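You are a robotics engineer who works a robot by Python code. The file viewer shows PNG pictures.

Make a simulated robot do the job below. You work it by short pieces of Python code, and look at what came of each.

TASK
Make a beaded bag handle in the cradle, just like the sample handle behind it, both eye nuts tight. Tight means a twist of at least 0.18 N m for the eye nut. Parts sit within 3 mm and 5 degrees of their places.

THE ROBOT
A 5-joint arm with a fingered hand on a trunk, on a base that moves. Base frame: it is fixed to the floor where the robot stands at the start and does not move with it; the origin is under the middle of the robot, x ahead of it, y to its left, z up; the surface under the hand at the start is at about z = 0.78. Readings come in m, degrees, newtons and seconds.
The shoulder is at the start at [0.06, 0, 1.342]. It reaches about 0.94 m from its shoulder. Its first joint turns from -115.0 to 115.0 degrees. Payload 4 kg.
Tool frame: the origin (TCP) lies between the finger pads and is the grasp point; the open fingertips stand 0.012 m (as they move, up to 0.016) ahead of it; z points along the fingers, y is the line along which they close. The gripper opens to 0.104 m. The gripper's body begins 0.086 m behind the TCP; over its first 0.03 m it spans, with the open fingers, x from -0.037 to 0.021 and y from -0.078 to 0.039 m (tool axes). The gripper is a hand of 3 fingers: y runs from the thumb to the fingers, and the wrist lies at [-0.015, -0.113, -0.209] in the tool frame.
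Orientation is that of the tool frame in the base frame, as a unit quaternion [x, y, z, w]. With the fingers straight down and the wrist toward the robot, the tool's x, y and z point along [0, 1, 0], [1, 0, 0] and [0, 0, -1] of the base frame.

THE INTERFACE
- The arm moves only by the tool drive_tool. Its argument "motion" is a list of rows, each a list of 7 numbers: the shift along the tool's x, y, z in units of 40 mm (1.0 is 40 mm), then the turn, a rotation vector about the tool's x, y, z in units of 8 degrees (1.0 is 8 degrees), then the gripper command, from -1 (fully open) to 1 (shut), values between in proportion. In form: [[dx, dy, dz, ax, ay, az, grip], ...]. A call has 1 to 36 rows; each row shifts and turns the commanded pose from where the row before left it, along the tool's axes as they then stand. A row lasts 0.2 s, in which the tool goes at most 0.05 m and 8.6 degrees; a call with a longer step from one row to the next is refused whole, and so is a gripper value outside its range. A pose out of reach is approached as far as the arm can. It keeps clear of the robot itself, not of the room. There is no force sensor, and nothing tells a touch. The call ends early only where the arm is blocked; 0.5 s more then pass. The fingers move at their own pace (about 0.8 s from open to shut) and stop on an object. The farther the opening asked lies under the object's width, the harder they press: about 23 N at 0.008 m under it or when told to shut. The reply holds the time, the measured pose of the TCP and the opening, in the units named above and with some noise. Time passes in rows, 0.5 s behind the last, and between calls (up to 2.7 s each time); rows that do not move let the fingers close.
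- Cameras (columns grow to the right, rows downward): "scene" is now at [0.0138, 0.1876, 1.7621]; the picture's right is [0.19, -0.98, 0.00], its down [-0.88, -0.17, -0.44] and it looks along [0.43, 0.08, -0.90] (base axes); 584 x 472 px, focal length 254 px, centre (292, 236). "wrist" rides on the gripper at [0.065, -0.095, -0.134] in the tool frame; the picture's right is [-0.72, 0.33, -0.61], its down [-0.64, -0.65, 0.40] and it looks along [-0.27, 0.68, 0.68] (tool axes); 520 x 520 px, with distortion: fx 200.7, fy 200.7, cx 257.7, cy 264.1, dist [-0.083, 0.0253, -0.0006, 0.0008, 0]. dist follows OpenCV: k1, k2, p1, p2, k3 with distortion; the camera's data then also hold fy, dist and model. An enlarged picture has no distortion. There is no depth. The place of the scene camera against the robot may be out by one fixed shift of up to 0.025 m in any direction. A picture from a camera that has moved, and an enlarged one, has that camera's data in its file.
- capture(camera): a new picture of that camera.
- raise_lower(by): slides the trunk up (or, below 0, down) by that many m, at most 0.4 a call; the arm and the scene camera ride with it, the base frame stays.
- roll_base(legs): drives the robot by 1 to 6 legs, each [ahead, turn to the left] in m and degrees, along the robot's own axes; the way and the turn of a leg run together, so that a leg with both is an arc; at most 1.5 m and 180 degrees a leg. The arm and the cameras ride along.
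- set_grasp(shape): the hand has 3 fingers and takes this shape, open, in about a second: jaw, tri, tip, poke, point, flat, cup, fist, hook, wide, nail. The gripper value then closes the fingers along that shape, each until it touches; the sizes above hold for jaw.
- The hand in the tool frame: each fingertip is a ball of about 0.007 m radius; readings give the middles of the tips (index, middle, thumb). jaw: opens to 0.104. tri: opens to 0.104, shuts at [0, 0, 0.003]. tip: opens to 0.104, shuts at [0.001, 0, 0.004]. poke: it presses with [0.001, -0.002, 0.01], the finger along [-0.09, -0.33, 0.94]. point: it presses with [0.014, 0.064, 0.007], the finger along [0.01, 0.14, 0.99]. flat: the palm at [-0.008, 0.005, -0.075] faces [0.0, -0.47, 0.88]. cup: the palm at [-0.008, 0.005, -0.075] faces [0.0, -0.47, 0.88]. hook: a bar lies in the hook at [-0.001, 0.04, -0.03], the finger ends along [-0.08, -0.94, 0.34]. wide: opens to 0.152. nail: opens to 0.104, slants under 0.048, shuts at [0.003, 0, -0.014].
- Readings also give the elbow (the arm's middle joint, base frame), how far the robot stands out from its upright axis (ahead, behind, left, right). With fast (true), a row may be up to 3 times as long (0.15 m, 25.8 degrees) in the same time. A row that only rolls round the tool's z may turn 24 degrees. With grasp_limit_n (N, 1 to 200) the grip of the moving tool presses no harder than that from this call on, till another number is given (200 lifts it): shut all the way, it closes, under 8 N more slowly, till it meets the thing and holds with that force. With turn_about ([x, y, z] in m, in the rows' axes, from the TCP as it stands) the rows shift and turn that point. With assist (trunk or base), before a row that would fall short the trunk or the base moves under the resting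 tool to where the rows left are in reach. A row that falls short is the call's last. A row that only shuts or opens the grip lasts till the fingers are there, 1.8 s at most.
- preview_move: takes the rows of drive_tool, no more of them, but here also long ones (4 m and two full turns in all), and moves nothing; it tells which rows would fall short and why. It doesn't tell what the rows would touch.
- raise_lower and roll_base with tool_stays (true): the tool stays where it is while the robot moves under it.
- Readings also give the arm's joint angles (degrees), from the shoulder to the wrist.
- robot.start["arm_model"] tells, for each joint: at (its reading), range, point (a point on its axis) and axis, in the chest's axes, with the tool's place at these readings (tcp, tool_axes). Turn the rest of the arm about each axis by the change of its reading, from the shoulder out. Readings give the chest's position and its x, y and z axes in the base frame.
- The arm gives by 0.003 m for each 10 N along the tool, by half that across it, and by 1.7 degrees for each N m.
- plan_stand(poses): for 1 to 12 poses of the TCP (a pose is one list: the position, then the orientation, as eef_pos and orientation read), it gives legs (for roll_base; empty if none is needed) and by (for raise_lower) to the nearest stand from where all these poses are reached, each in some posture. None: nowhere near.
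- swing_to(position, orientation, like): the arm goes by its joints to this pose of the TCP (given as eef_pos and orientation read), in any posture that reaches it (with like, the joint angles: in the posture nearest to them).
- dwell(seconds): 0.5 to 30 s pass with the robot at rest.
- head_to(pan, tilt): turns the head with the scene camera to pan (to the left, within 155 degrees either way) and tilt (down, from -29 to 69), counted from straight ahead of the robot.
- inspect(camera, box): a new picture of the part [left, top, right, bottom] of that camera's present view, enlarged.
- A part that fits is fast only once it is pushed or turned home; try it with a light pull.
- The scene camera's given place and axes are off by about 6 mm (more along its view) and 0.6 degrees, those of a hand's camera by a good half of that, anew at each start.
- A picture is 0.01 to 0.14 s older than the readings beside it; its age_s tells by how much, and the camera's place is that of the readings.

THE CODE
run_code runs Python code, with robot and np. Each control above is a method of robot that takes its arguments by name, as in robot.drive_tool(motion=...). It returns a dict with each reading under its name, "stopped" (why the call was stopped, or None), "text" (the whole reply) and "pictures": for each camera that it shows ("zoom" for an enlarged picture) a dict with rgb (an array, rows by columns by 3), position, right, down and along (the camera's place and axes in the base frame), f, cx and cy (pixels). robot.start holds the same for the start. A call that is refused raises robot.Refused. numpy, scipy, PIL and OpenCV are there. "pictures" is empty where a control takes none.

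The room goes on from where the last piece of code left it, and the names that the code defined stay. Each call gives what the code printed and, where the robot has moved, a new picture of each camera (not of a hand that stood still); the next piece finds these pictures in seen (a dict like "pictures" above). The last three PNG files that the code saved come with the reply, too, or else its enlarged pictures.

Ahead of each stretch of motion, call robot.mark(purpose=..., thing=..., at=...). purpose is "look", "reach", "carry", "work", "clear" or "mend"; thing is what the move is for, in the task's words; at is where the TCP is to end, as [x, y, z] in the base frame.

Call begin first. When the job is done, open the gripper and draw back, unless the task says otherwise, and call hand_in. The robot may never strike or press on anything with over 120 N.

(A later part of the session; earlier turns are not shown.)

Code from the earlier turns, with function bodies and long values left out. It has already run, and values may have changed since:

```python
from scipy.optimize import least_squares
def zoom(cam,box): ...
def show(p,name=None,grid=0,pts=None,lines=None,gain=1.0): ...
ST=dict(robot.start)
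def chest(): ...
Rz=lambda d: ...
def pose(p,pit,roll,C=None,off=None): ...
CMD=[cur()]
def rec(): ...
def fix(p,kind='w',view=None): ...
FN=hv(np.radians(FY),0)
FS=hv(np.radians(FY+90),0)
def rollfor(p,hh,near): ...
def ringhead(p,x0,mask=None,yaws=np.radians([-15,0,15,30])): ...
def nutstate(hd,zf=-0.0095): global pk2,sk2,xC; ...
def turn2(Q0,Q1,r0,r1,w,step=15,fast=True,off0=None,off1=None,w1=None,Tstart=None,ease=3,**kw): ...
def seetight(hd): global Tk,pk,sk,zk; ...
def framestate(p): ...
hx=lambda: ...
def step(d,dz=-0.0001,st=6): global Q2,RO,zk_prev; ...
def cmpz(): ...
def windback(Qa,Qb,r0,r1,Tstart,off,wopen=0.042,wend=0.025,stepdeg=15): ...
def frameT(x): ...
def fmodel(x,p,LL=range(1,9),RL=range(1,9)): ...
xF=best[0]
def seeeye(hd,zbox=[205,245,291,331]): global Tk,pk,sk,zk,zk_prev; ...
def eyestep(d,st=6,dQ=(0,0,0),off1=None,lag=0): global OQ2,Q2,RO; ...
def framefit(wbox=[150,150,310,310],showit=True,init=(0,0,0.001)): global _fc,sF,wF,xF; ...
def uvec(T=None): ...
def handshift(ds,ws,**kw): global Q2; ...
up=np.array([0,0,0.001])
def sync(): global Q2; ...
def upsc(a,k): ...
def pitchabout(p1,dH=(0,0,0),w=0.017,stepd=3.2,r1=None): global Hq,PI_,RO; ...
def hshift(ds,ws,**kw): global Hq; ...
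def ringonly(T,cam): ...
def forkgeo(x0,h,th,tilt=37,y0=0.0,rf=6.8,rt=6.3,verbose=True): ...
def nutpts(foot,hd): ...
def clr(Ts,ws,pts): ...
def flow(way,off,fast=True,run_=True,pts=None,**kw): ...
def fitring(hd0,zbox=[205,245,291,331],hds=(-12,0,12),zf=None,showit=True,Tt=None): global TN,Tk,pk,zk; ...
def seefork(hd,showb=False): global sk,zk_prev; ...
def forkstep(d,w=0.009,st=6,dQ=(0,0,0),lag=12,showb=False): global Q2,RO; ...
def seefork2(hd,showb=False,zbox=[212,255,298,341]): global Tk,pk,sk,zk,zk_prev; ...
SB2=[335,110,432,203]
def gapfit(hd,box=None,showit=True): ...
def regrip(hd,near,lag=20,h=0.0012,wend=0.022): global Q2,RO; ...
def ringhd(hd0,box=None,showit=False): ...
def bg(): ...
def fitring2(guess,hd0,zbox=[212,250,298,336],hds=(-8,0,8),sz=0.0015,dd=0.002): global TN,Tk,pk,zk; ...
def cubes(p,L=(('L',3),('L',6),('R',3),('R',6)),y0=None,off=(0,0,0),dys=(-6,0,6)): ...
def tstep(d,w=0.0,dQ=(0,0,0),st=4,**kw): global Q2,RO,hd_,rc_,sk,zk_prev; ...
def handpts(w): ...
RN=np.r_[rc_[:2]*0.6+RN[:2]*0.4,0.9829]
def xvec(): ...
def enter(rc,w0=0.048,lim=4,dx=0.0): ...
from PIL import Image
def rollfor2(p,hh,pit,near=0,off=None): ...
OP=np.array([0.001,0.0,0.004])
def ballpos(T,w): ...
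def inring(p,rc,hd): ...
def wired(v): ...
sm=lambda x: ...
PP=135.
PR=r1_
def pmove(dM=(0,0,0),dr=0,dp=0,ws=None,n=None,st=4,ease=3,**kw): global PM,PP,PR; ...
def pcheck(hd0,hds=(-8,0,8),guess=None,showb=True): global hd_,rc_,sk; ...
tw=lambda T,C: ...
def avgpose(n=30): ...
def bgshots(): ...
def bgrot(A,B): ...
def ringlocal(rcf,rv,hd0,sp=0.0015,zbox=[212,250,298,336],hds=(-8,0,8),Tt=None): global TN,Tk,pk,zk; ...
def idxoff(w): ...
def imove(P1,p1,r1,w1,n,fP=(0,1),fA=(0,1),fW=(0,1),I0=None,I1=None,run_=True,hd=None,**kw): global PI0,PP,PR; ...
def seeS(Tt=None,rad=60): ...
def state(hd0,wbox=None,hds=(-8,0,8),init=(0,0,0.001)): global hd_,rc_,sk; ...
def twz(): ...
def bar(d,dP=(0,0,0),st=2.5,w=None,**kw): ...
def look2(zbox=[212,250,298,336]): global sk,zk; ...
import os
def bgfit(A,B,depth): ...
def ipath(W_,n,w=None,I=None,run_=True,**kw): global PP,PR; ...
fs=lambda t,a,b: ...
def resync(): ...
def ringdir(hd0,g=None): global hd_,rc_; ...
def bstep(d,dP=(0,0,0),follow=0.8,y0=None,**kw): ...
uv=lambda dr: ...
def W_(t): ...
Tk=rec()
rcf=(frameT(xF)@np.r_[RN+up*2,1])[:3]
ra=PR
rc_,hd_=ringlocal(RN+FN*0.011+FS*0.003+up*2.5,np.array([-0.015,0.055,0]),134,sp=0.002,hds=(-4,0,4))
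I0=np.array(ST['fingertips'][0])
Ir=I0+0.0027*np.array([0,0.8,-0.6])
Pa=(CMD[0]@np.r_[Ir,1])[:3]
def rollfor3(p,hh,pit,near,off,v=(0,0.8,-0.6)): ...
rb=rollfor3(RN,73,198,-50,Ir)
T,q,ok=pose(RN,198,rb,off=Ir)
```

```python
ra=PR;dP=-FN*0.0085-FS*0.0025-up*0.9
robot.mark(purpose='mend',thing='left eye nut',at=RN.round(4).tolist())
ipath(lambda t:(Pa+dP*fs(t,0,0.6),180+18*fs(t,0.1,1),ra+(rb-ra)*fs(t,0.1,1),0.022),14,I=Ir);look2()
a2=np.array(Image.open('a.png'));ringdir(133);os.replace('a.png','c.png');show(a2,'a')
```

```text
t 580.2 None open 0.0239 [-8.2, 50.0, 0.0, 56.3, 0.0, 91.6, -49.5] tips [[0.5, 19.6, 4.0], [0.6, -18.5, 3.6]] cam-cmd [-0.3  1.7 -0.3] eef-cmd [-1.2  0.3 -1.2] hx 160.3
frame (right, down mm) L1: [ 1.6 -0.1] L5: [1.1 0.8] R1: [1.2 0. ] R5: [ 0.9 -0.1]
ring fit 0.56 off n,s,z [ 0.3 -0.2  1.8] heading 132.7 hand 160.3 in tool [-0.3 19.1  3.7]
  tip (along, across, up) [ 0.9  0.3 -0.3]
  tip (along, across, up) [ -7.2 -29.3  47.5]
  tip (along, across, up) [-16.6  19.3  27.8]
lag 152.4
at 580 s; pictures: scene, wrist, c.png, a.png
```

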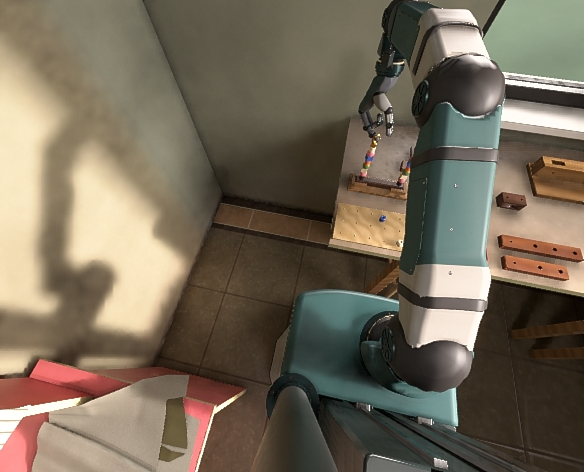

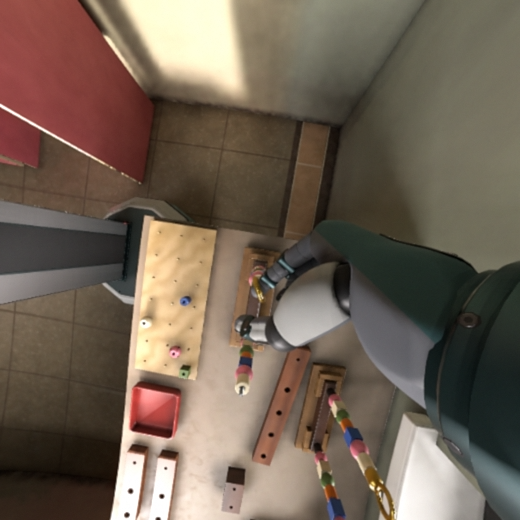

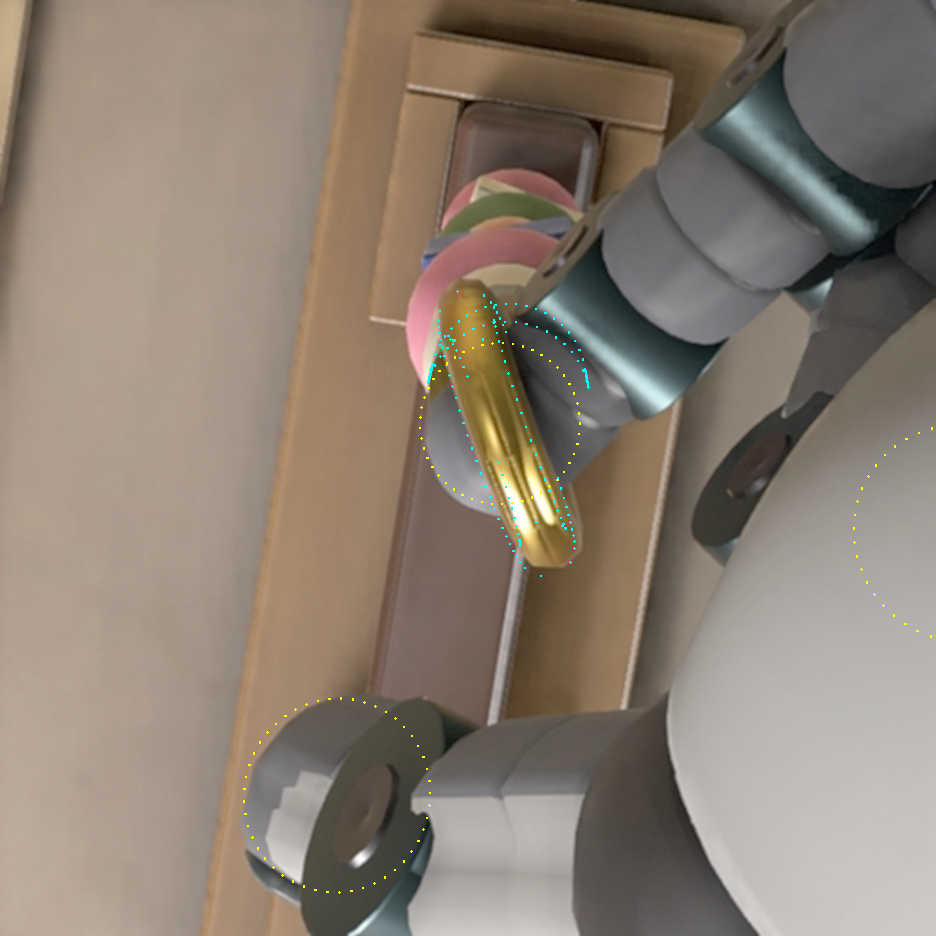

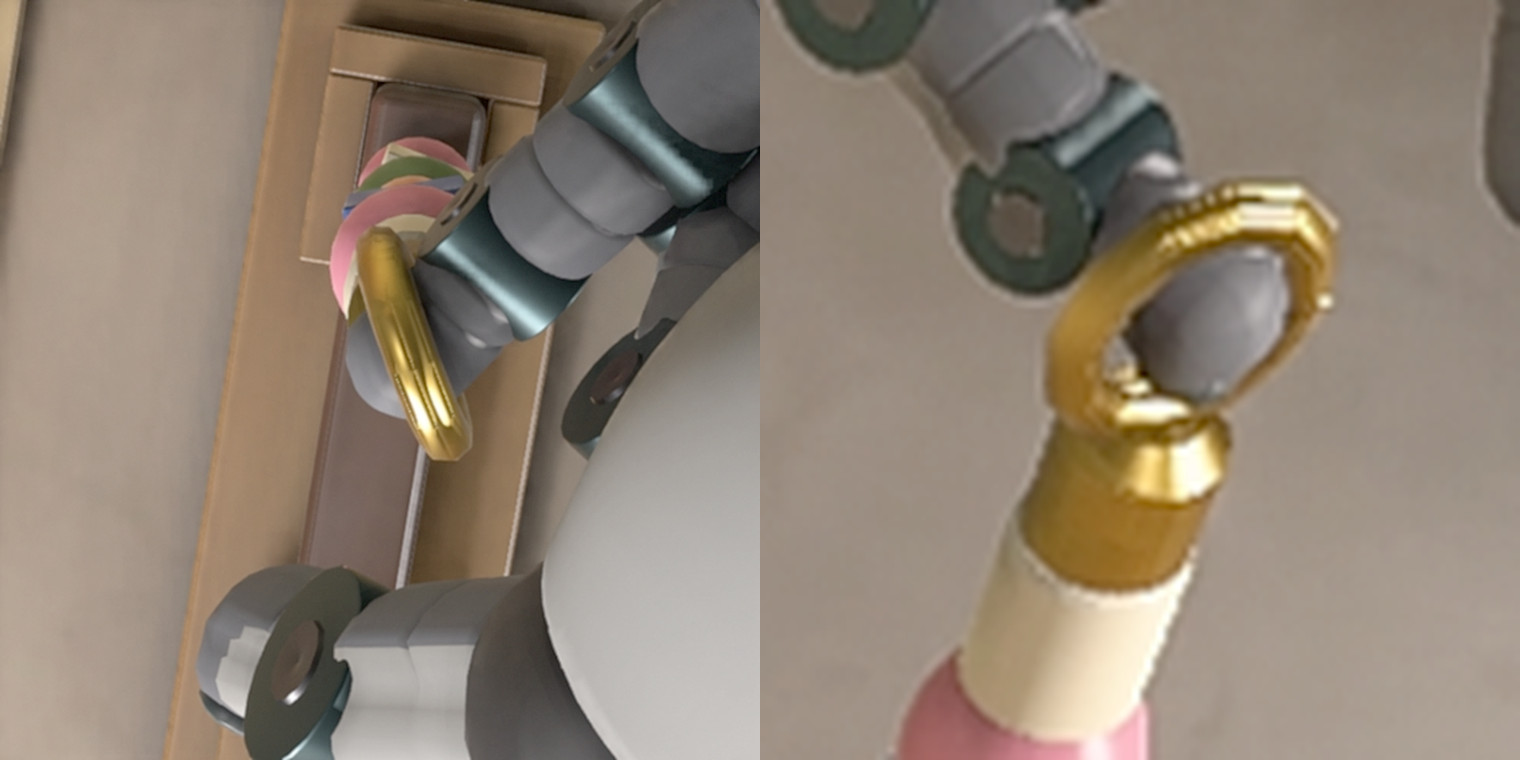

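```python
I0=np.array(ST['fingertips'][0]);Pa=(CMD[0]@np.r_[I0,1])[:3];ra=PR;dv=Rz(64)@np.array([0.008,0,0])
robot.mark(purpose='clear',thing='left eye nut',at=(RN+dv).round(4).tolist())
ipath(lambda t:(Pa+dv*fs(t,0,1),198,ra,0.022),6);look2()
```

```text
t 581.7 None open 0.0234 [-8.7, 51.5, 0.0, 53.5, 0.0, 93.0, -49.4] tips [[1.4, 18.8, 4.4], [0.6, -18.5, 3.6]] cam-cmd [ 0.4  0.3 -0. ] eef-cmd [-1.2 -1.   0.5] hx 160.8
frame (right, down mm) L1: [ 0.8 -1.9] L5: [-1.8 -0. ] R1: [ 1.7 -3.4] R5: [-0.1 -4.6]
at 582 s; pictures: scene, wrist, a.png
```

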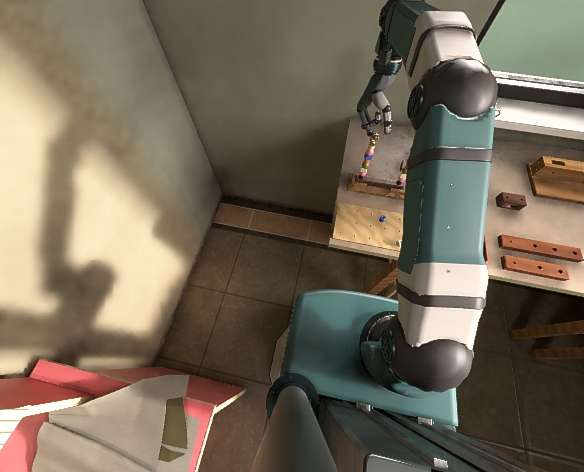

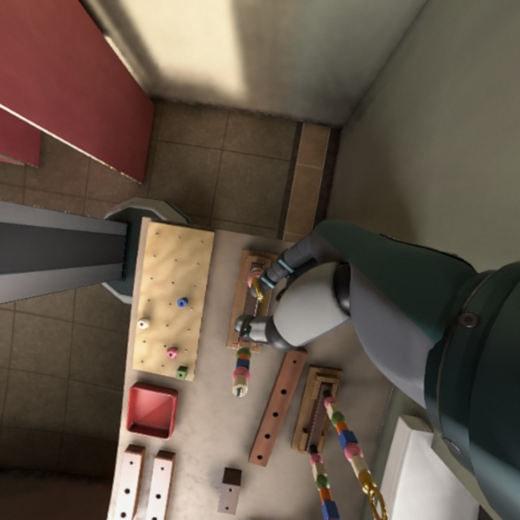

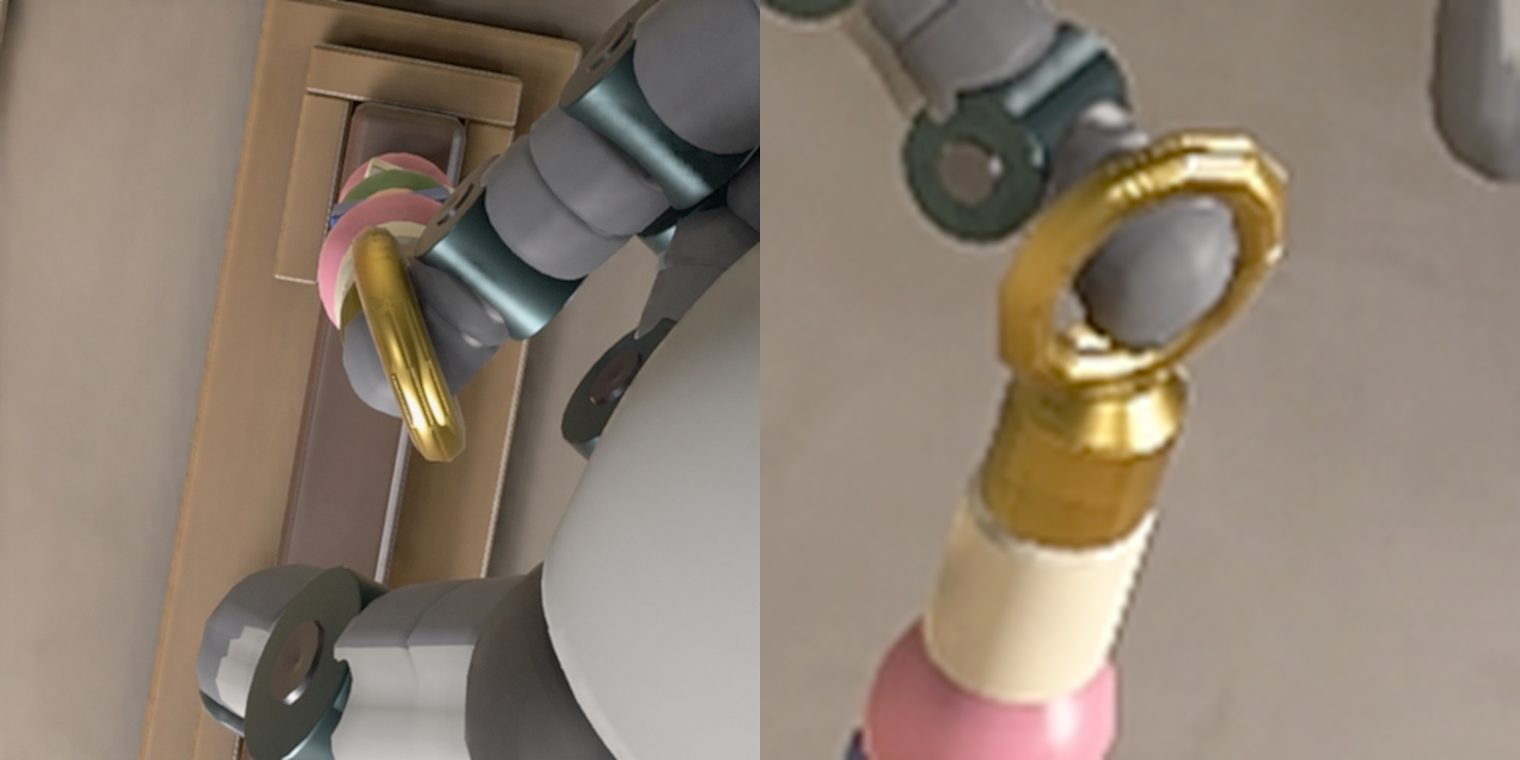

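```python
I0=np.array(ST['fingertips'][0]);Pa=(CMD[0]@np.r_[I0,1])[:3];ra=PR
ipath(lambda t:(Pa-up*2.5*t,198,ra,0.022),6);look2()
```

```text
t 583.4 None open 0.0255 [-8.7, 51.6, 0.0, 53.7, 0.0, 92.8, -49.4] tips [[0.4, 18.2, 3.4], [0.6, -18.5, 3.6]] cam-cmd [0.5 0.  0.5] eef-cmd [-0.4  0.   2. ] hx 160.8
frame (right, down mm) L1: [ 0.9 -1.9] L5: [-1.4  0. ] R1: [ 1.4 -2.7] R5: [-0.1 -4.1]
at 583 s; pictures: scene, wrist, a.png
```

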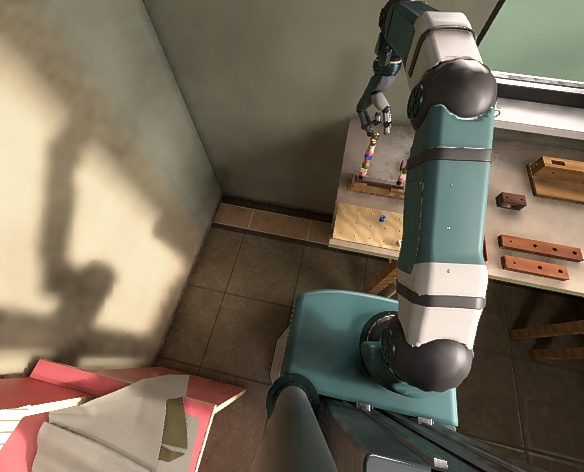

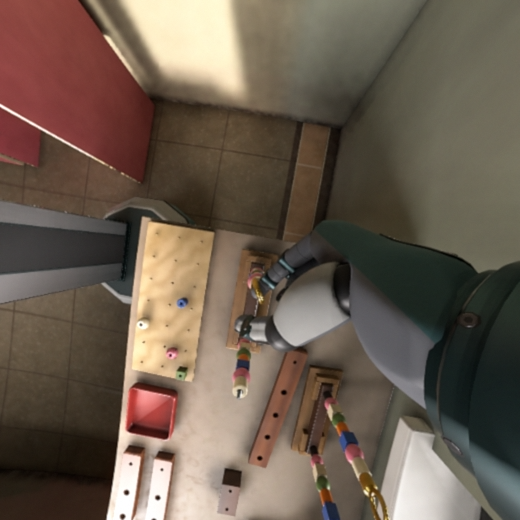

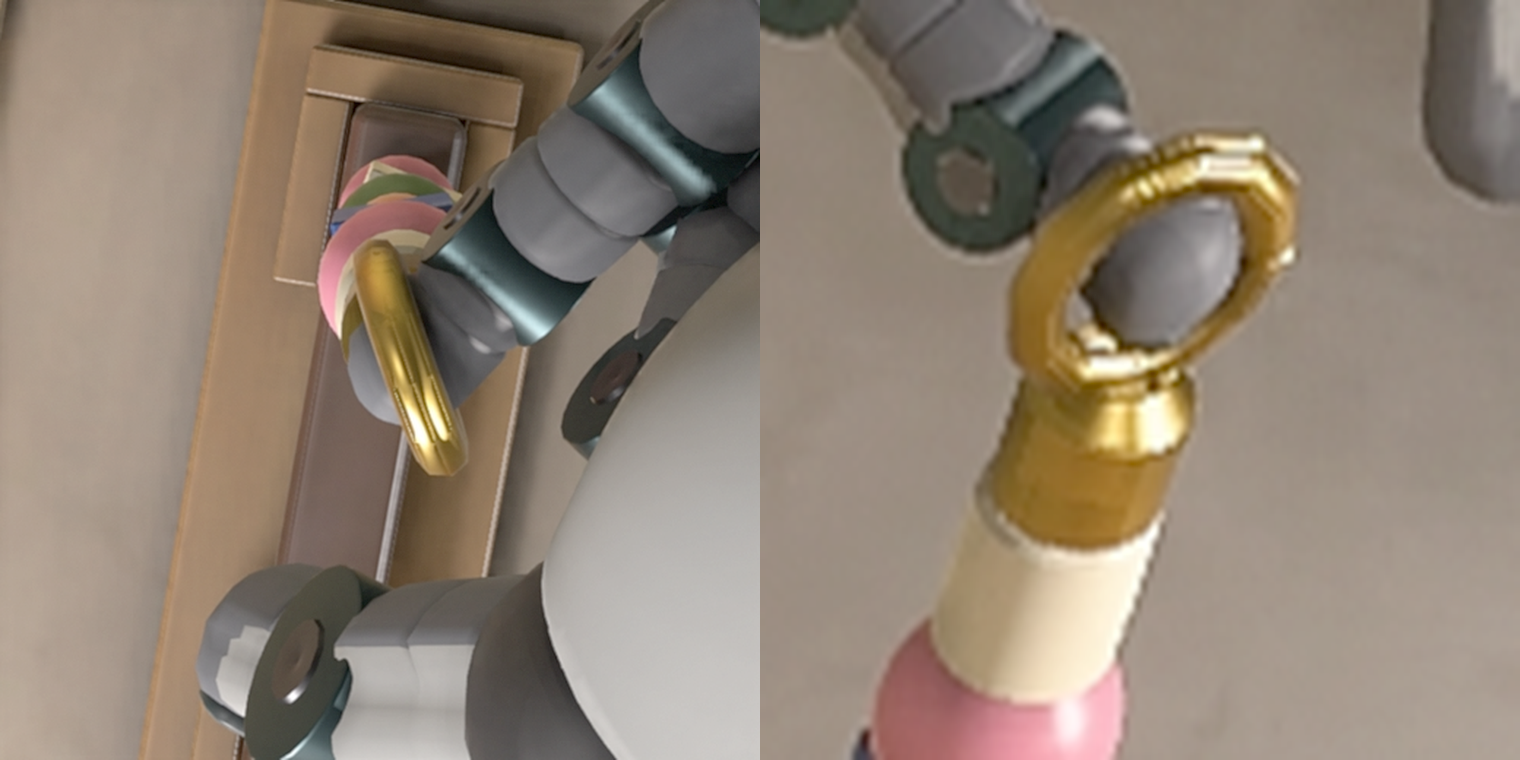

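```python
C0=chest();I1=idxoff(0.010)
for fw in (0,0.02,0.04,0.06):
  for dz in (0,0.1,0.15,0.2,0.25,0.3):
    C=C0.copy();C[2,3]+=dz;C[:3,3]+=C0[:3,0]*fw;best=None
    for p_ in np.arange(195,250,1.):
        T,q,ok=pose(RN-FN*0.006,p_,-25,C=C,off=I1)
        if ok and q[2]>14 and q[3]<113: best=(p_,q.round(0))
    print(fw,dz,best)
print({k:v for k,v in ST.items() if k not in('text','pictures')})
a=robot.capture(camera='wrist')['pictures']['wrist'];show(np.array(Image.fromarray(zoom('wrist',[60,160,260,360])['rgb']).resize((900,900),Image.LANCZOS)),'a',gain=1.8)
b=zoom('scene',[366,126,386,150]);show(np.array(Image.fromarray(b['rgb']).resize((800,960),Image.LANCZOS)),'b',gain=1.6)
```

```text
0 0 (np.float64(210.0), array([ -7.,  65.,  34., 111., -25.]))
0 0.1 (np.float64(214.0), array([ -7.,  78.,  26., 110., -25.]))
0 0.15 (np.float64(214.0), array([ -7.,  85.,  21., 108., -25.]))
0 0.2 (np.float64(212.0), array([ -7.,  88.,  23., 102., -25.]))
0 0.25 (np.float64(210.0), array([ -7.,  94.,  18.,  98., -25.]))
0 0.3 (np.float64(207.0), array([ -7.,  99.,  15.,  93., -25.]))
0.02 0 (np.float64(214.0), array([ -8.,  63.,  40., 111., -25.]))
0.02 0.1 (np.float64(219.0), array([ -8.,  77.,  30., 111., -25.]))
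0.02 0.15 (np.float64(219.0), array([ -8.,  84.,  25., 110., -25.]))
0.02 0.2 (np.float64(218.0), array([ -8.,  93.,  16., 109., -25.]))
0.02 0.25 (np.float64(215.0), array([ -8.,  95.,  17., 102., -25.]))
0.02 0.3 (np.float64(211.0), array([ -8.,  96.,  23.,  92., -25.]))
0.04 0 (np.float64(218.0), array([ -8.,  61.,  45., 112., -25.]))
0.04 0.1 (np.float64(224.0), array([ -8.,  76.,  35., 113., -25.]))
0.04 0.15 (np.float64(224.0), array([ -8.,  83.,  30., 111., -25.]))
0.04 0.2 (np.float64(223.0), array([ -8.,  91.,  22., 110., -25.]))
0.04 0.25 (np.float64(220.0), array([ -8.,  96.,  19., 105., -25.]))
0.04 0.3 (np.float64(216.0), array([ -8.,  99.,  20.,  97., -25.]))
0.06 0 (np.float64(222.0), array([ -8.,  59.,  50., 112., -25.]))
0.06 0.1 (np.float64(228.0), array([ -8.,  75.,  41., 113., -25.]))
0.06 0.15 (np.float64(229.0), array([ -8.,  83.,  34., 113., -25.]))
0.06 0.2 (np.float64(228.0), array([ -8.,  90.,  26., 112., -25.]))
0.06 0.25 (np.float64(225.0), array([ -8.,  96.,  21., 108., -25.]))
0.06 0.3 (np.float64(221.0), array([ -8., 101.,  18., 102., -25.]))
{'stopped': None, 't': 583.4, 'eef_pos': [0.5196, 0.5065, 1.0008], 'orientation': [0.101, 0.9, -0.387, -0.174], 'opening': 0.0255, 'shape': 'tip', 'fingertips': [[0.0004, 0.0182, 0.0034], [-0.0089, -0.0041, -0.0468], [0.0006, -0.0185, 0.0036]], 'joint angles': [-8.7, 51.6, 0.0, 53.7, 0.0, 92.8, -49.4], 'elbow': [0.2869, 0.4253, 1.2712], 'trunk travel left (down, up)': [-0.601, 0.389], 'robot x, y, heading': [-0.0398, 0.2954, 14.4], 'stands out': [0.747, 0.286, 0.326, 0.326], 'chest position': [-0.0385, 0.2975, 1.0877], 'chest axes': [[0.9689, 0.2473, 0.0002], [-0.2473, 0.9689, 0.0], [-0.0002, -0.0001, 1.0]], 'head pan, tilt': [11.1, 64.2], 'arm_model': {'at': [-36.26, 58.3, 0.0, 146.46, 0.0, -90.35, 2.52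], 'range': [[-112.0, 112.0], [-18.0, 155.0], [0.0, 0.0], [2.0, 147.0], [0.0, 0.0], [-115.0, 115.0], [-172.0, 172.0]], 'point': [[0.06, -0.0002, -0.0999], [0.06, -0.0002, 0.0001], [0.1298, 0.051, 0.0536], [0.3086, 0.1821, 0.1467], [0.2977, 0.1741, 0.028], [0.2162, 0.1144, -0.191], [0.2677, 0.1521, -0.22]], 'axis': [[0.0, 0.0002, -1.0], [-0.5914, 0.8063, 0.0001], [0.0, 0.0, 0.0], [-0.5914, 0.8063, 0.0001], [0.0, 0.0, 0.0], [-0.5914, 0.8063, 0.0001], [0.7343, 0.5387, -0.413]], 'slides': [False, False, False, False, False, False, False], 'tcp': [0.3677, 0.2462, -0.3198], 'tool_axes': [[-0.5762, 0.8163, 0.0401], [0.7285, 0.4907, 0.478], [0.3705, 0.3047, -0.8774]]}, "joints allow a turn about the tool's z of": [0.0, 0.0], 'out of reach, approached as far as the arm can': "row 9 (row 9: the arm can't take that pose from this posture; short by 0.007 m and 4.0 degrees)"}
at 583 s; pictures: a.png, b.png
```

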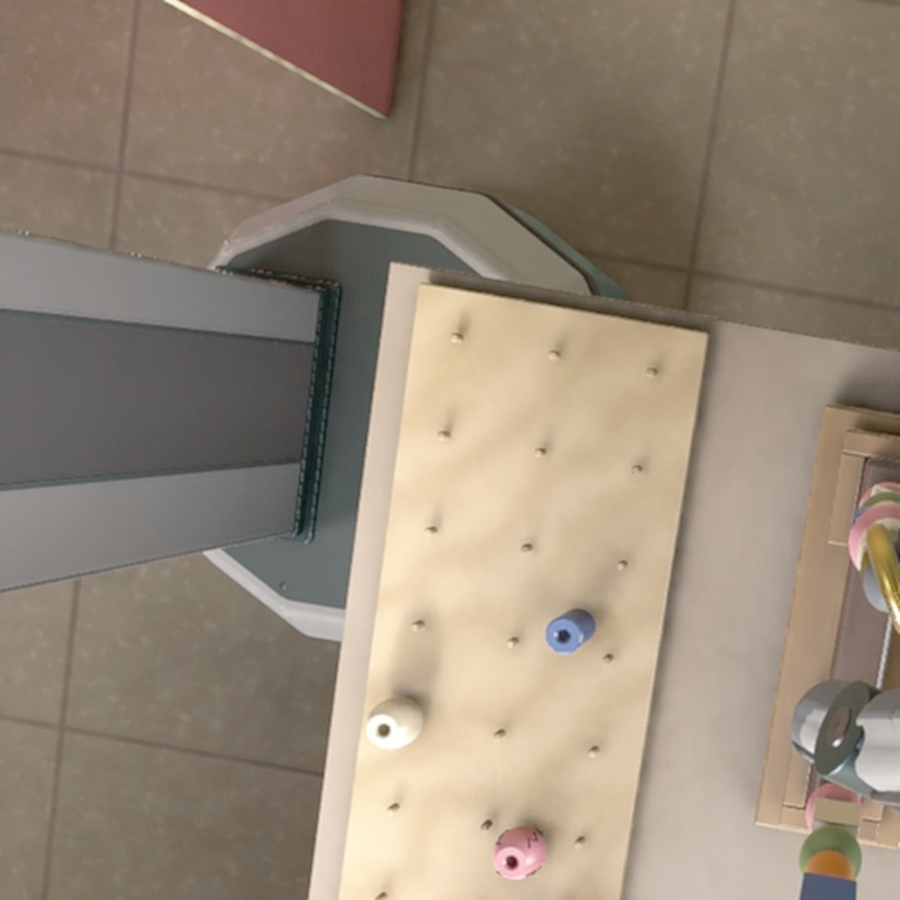

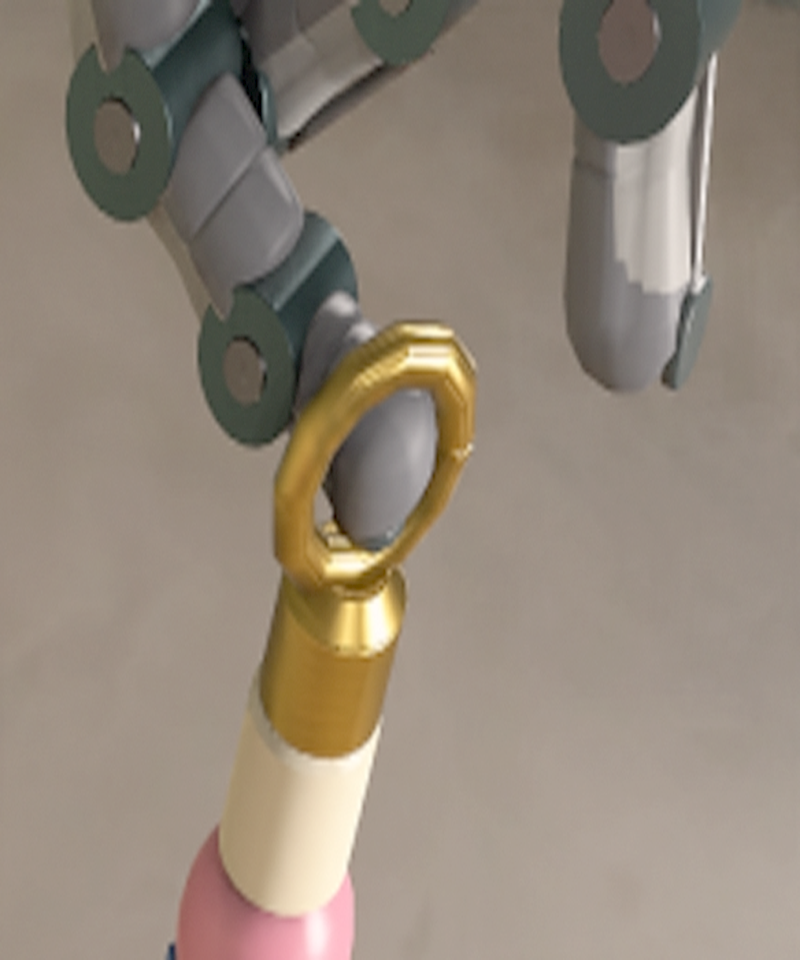

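```python
I0=np.array([0.0006,0.019,0.004]);Pa=(CMD[0]@np.r_[I0,1])[:3];ra=PR
ipath(lambda t:(Pa+up*np.interp(t,[0,0.4,1],[0,2.3,4.5]),198+7*fs(t,0,0.45),ra,0.022),11,I=I0);look2()
```

```text
t 585.7 None open 0.0255 [-8.7, 59.8, 0.0, 40.2, 0.0, 105.2, -49.3] tips [[0.2, 21.6, 3.7], [0.6, -18.5, 3.6]] cam-cmd [ 1.  -0.  -0.6] eef-cmd [-0.4 -1.7  0.3] hx 159.5
frame (right, down mm) L1: [ 0.6 -1.7] L5: [-2.7  1.5] R1: [-3.4  6.1] R5: [ 2.9 -4.5]
at 586 s; pictures: scene, wrist, a.png
```

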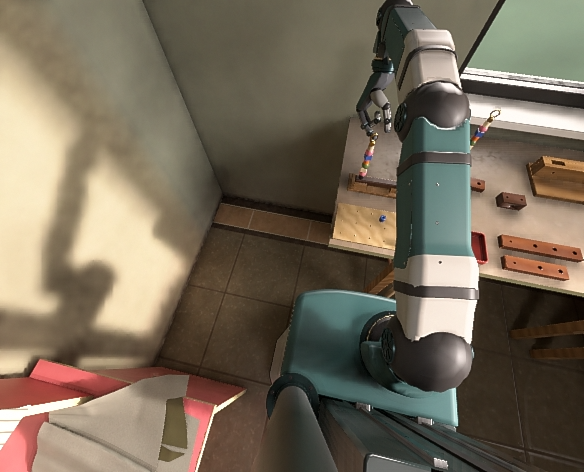

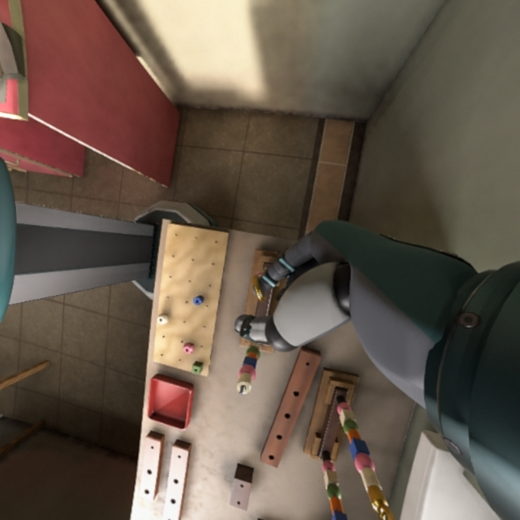

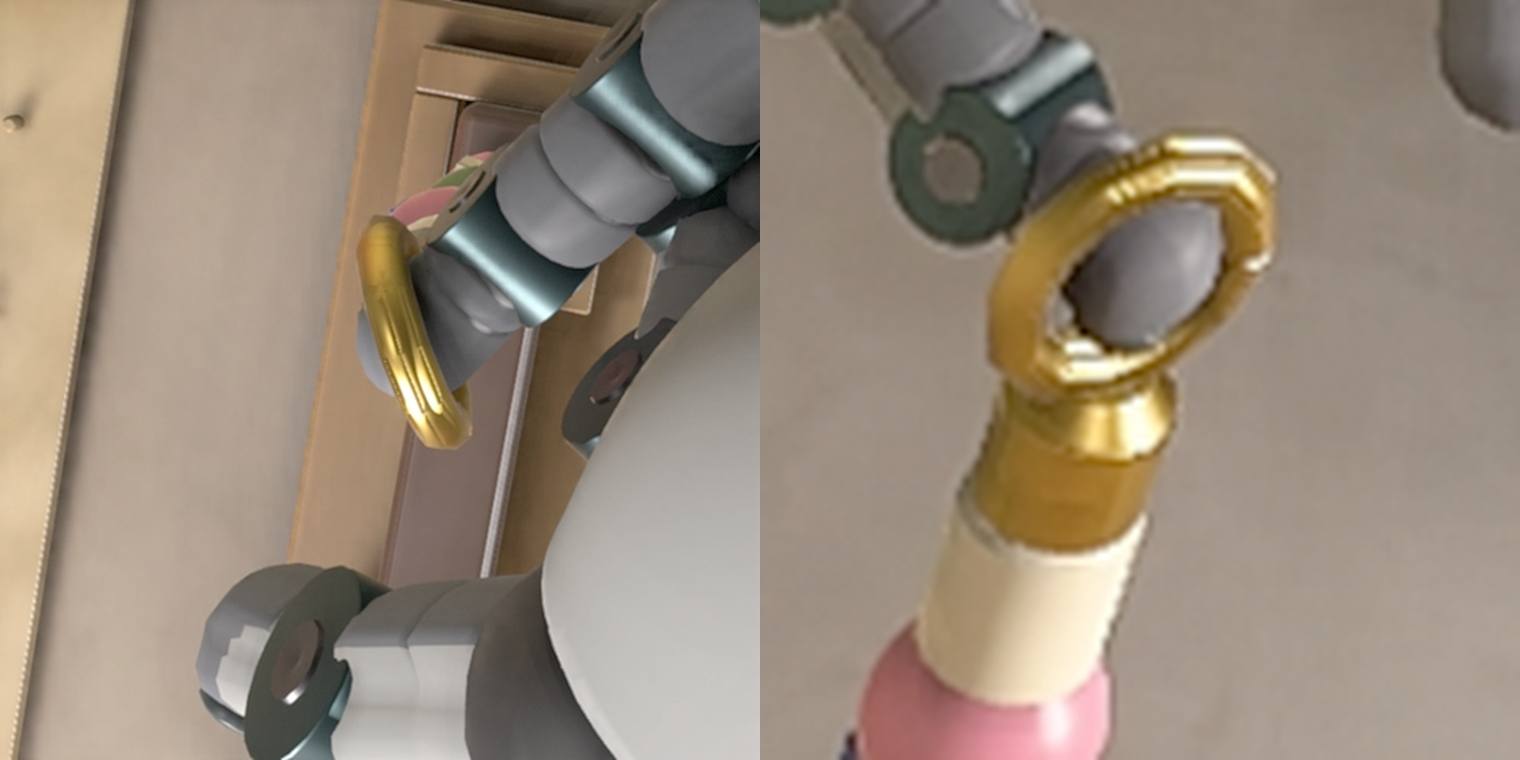

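```python
Pa=(CMD[0]@np.r_[I0,1])[:3];ra=PR
ipath(lambda t:(Pa+up*3*t,205,ra,0.022),7,I=I0);look2()
```

```text
t 587.2 None open 0.0243 [-8.7, 59.9, 0.0, 39.7, 0.0, 105.5, -49.3] tips [[0.0, 20.1, 4.1], [0.6, -18.5, 3.6]] cam-cmd [ 0.1  1.  -0.1] eef-cmd [-1.6 -0.5 -0.1] hx 159.5
frame (right, down mm) L1: [ 1.4 -3.6] L5: [-1.  -1.6] R1: [-0.7 -7.2] R5: [-0.  -2.8]
at 587 s; pictures: scene, wrist, a.png
```

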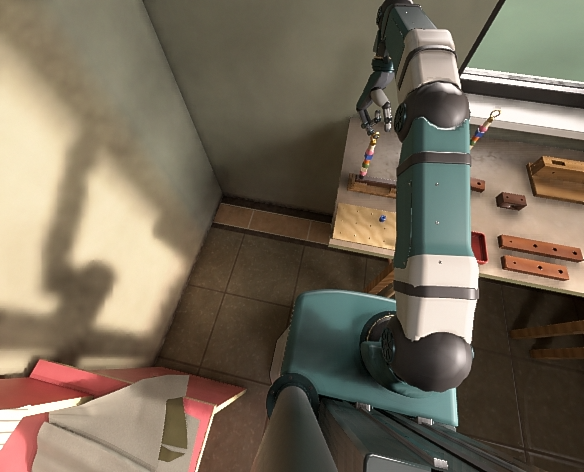

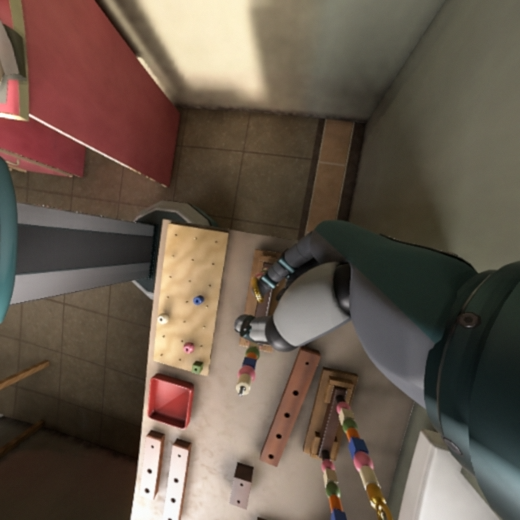

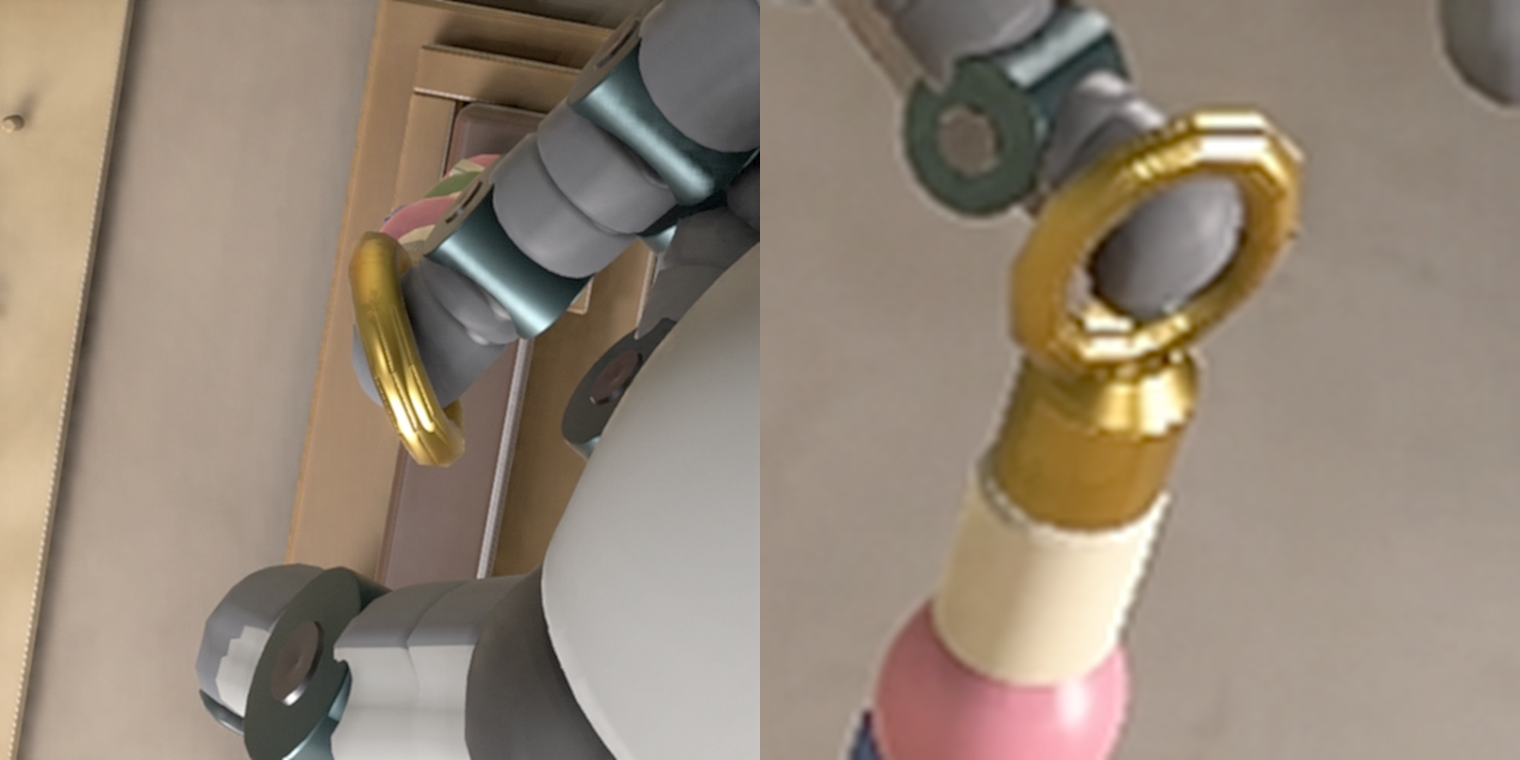

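```python
framefit(wbox=[170,225,345,400],init=(0.001,0.001,0.003),showit=False)
rc_,hd_=ringlocal(RN+FN*0.005+FS*0.005+up*5,np.array([-0.02,0.02,0]),133,sp=0.0025,hds=(-4,0,4));sk=fix(zoom('scene',SB2),'s');seeS()
```

```text
[0.57 0.7 ] rot n,s,z [-1.31  1.63 -3.56] tipL [11.1  2.3 -4. ] footL [ 6.  -1.5 -3.9] footR [-1.7 -1.2 -1. ]
ring fit 0.59 off n,s,z [5.1 5.4 6.6] heading 132.6 hand 159.5 in tool [ 0.1 19.2  4.1]
  tip (along, across, up) [ 0.4 -0.4 -0.7]
  tip (along, across, up) [ -9.6 -34.2  44.2]
  tip (along, across, up) [-18.5  16.   28.7]
at 587 s; pictures: a.png, b.png
```

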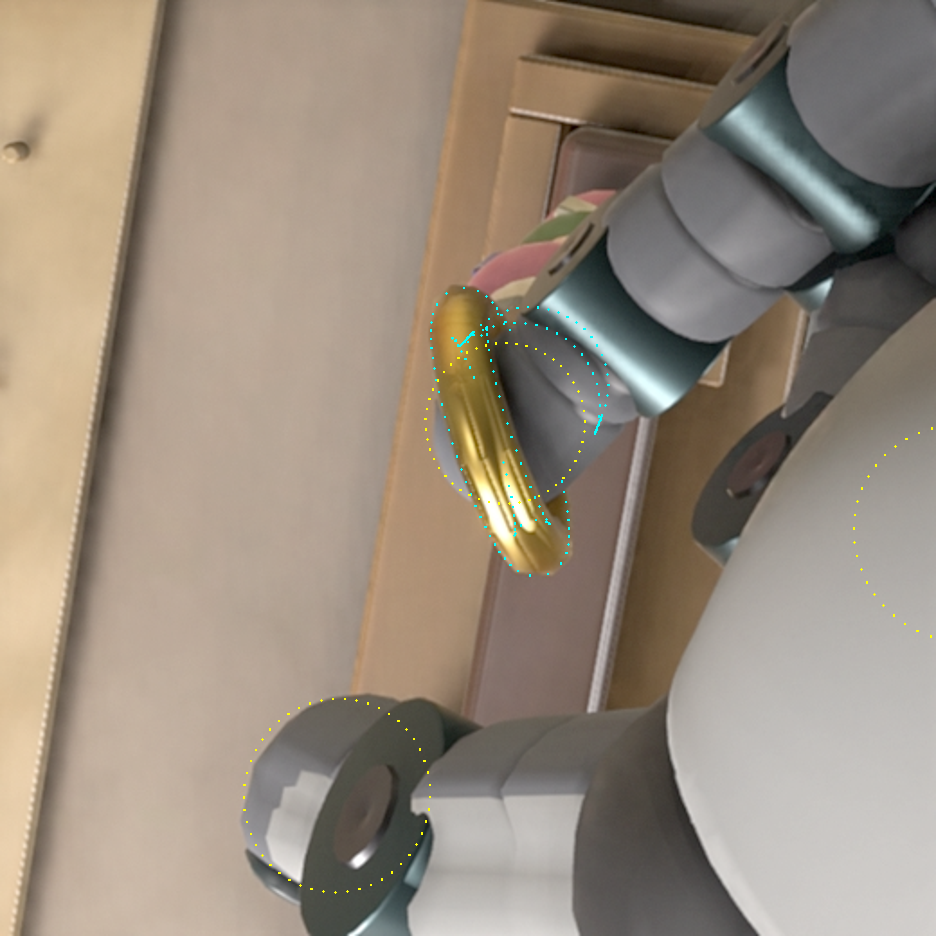

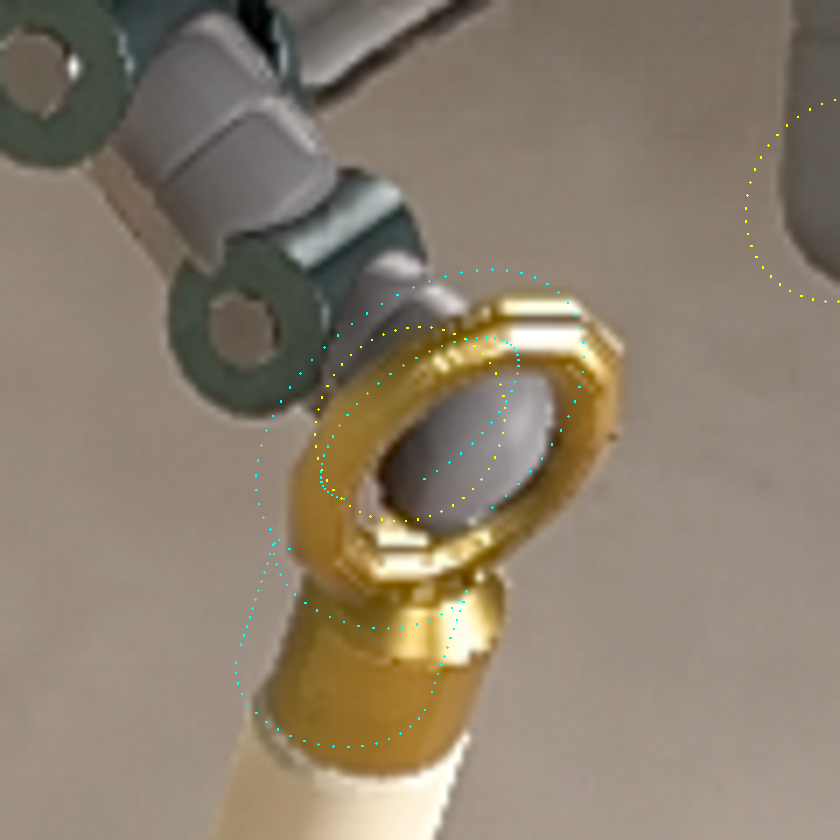

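```python
Pa=(CMD[0]@np.r_[I0,1])[:3];ra=PR;rb=rollfor3(RN,48,205,-28,I0);print(rb)
ipath(lambda t:(Pa+(-FS*0.005+FN*0.001)*fs(t,0,0.45)-up*np.interp(t,[0,0.45,1],[0,1.6,4.8]),205,ra+(rb-ra)*fs(t,0,0.5),0.022),15,I=I0);look2()
```

```text
-24.476681150240385
t 590.4 None open 0.0252 [-6.8, 60.1, 0.0, 39.8, 0.0, 105.3, -24.8] tips [[0.1, 18.8, 4.3], [0.6, -18.5, 3.6]] cam-cmd [ 0.7 -1.1  1. ] eef-cmd [-1.4 -0.4  0.4] hx 133.7
frame (right, down mm) L1: [ 2.2 -2.3] L5: [ 2.7 -2.1] R1: [ 1.6 -0.6] R5: [-2.5 -2.9]
at 590 s; pictures: scene, wrist, a.png
```

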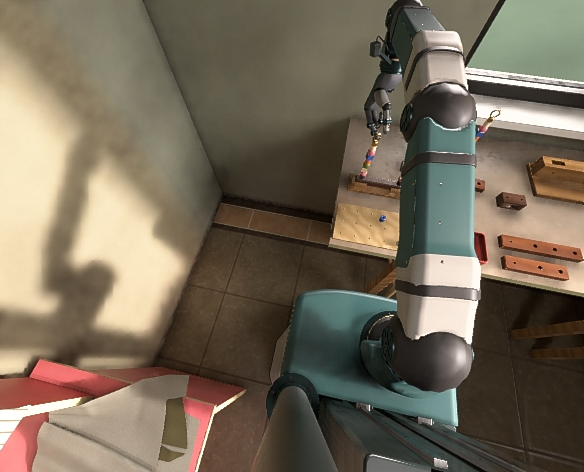

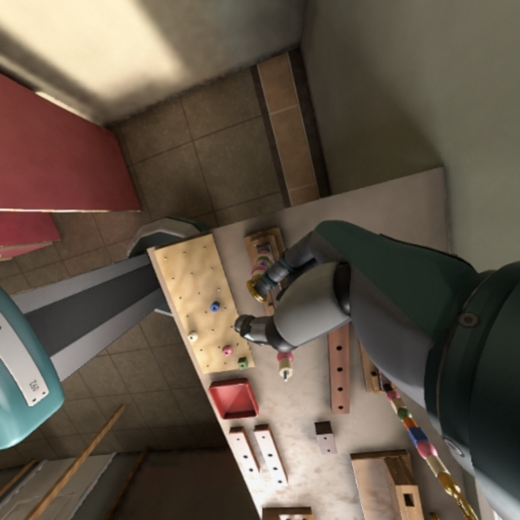

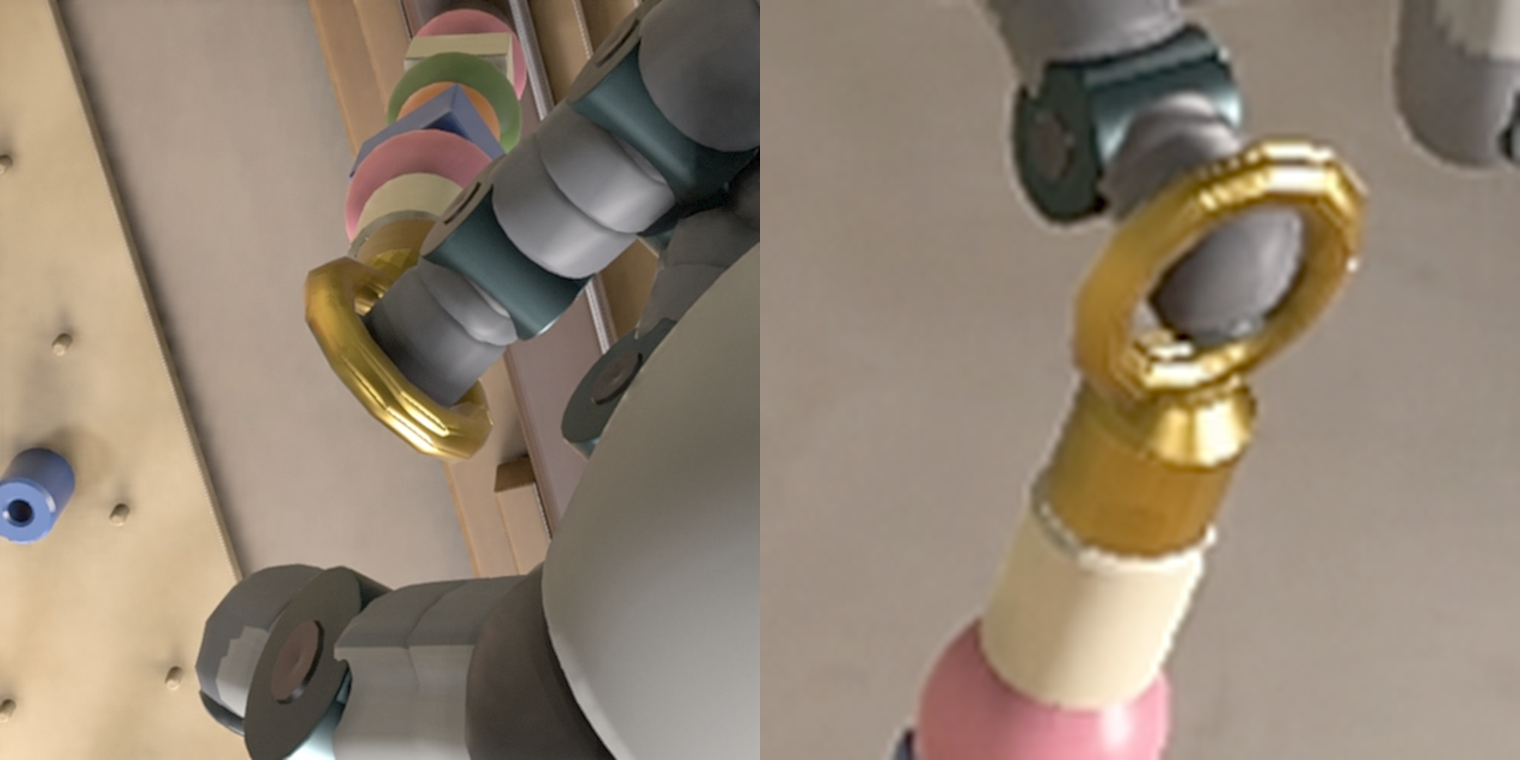

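```python
rc_,hd_=ringlocal(RN+FN*0.005-FS*0.001+up*3,np.array([0.0,0.025,0]),133,sp=0.002,hds=(-4,0,4));sk=fix(zoom('scene',SB2),'s');seeS()
b=zoom('scene',[345,160,410,205]);show(np.array(Image.fromarray(b['rgb']).resize((1300,900),Image.LANCZOS)),'c',gain=1.5)
```

```text
ring fit 0.51 off n,s,z [ 6.9 -1.1  0.6] heading 133.5 hand 133.7 in tool [-0.7 21.5  4.3]
  tip (along, across, up) [0.4 1.4 2.4]
  tip (along, across, up) [-15.7 -30.5  46.5]
  tip (along, across, up) [-4.5 20.1 34.3]
at 590 s; pictures: a.png, b.png, c.png
```

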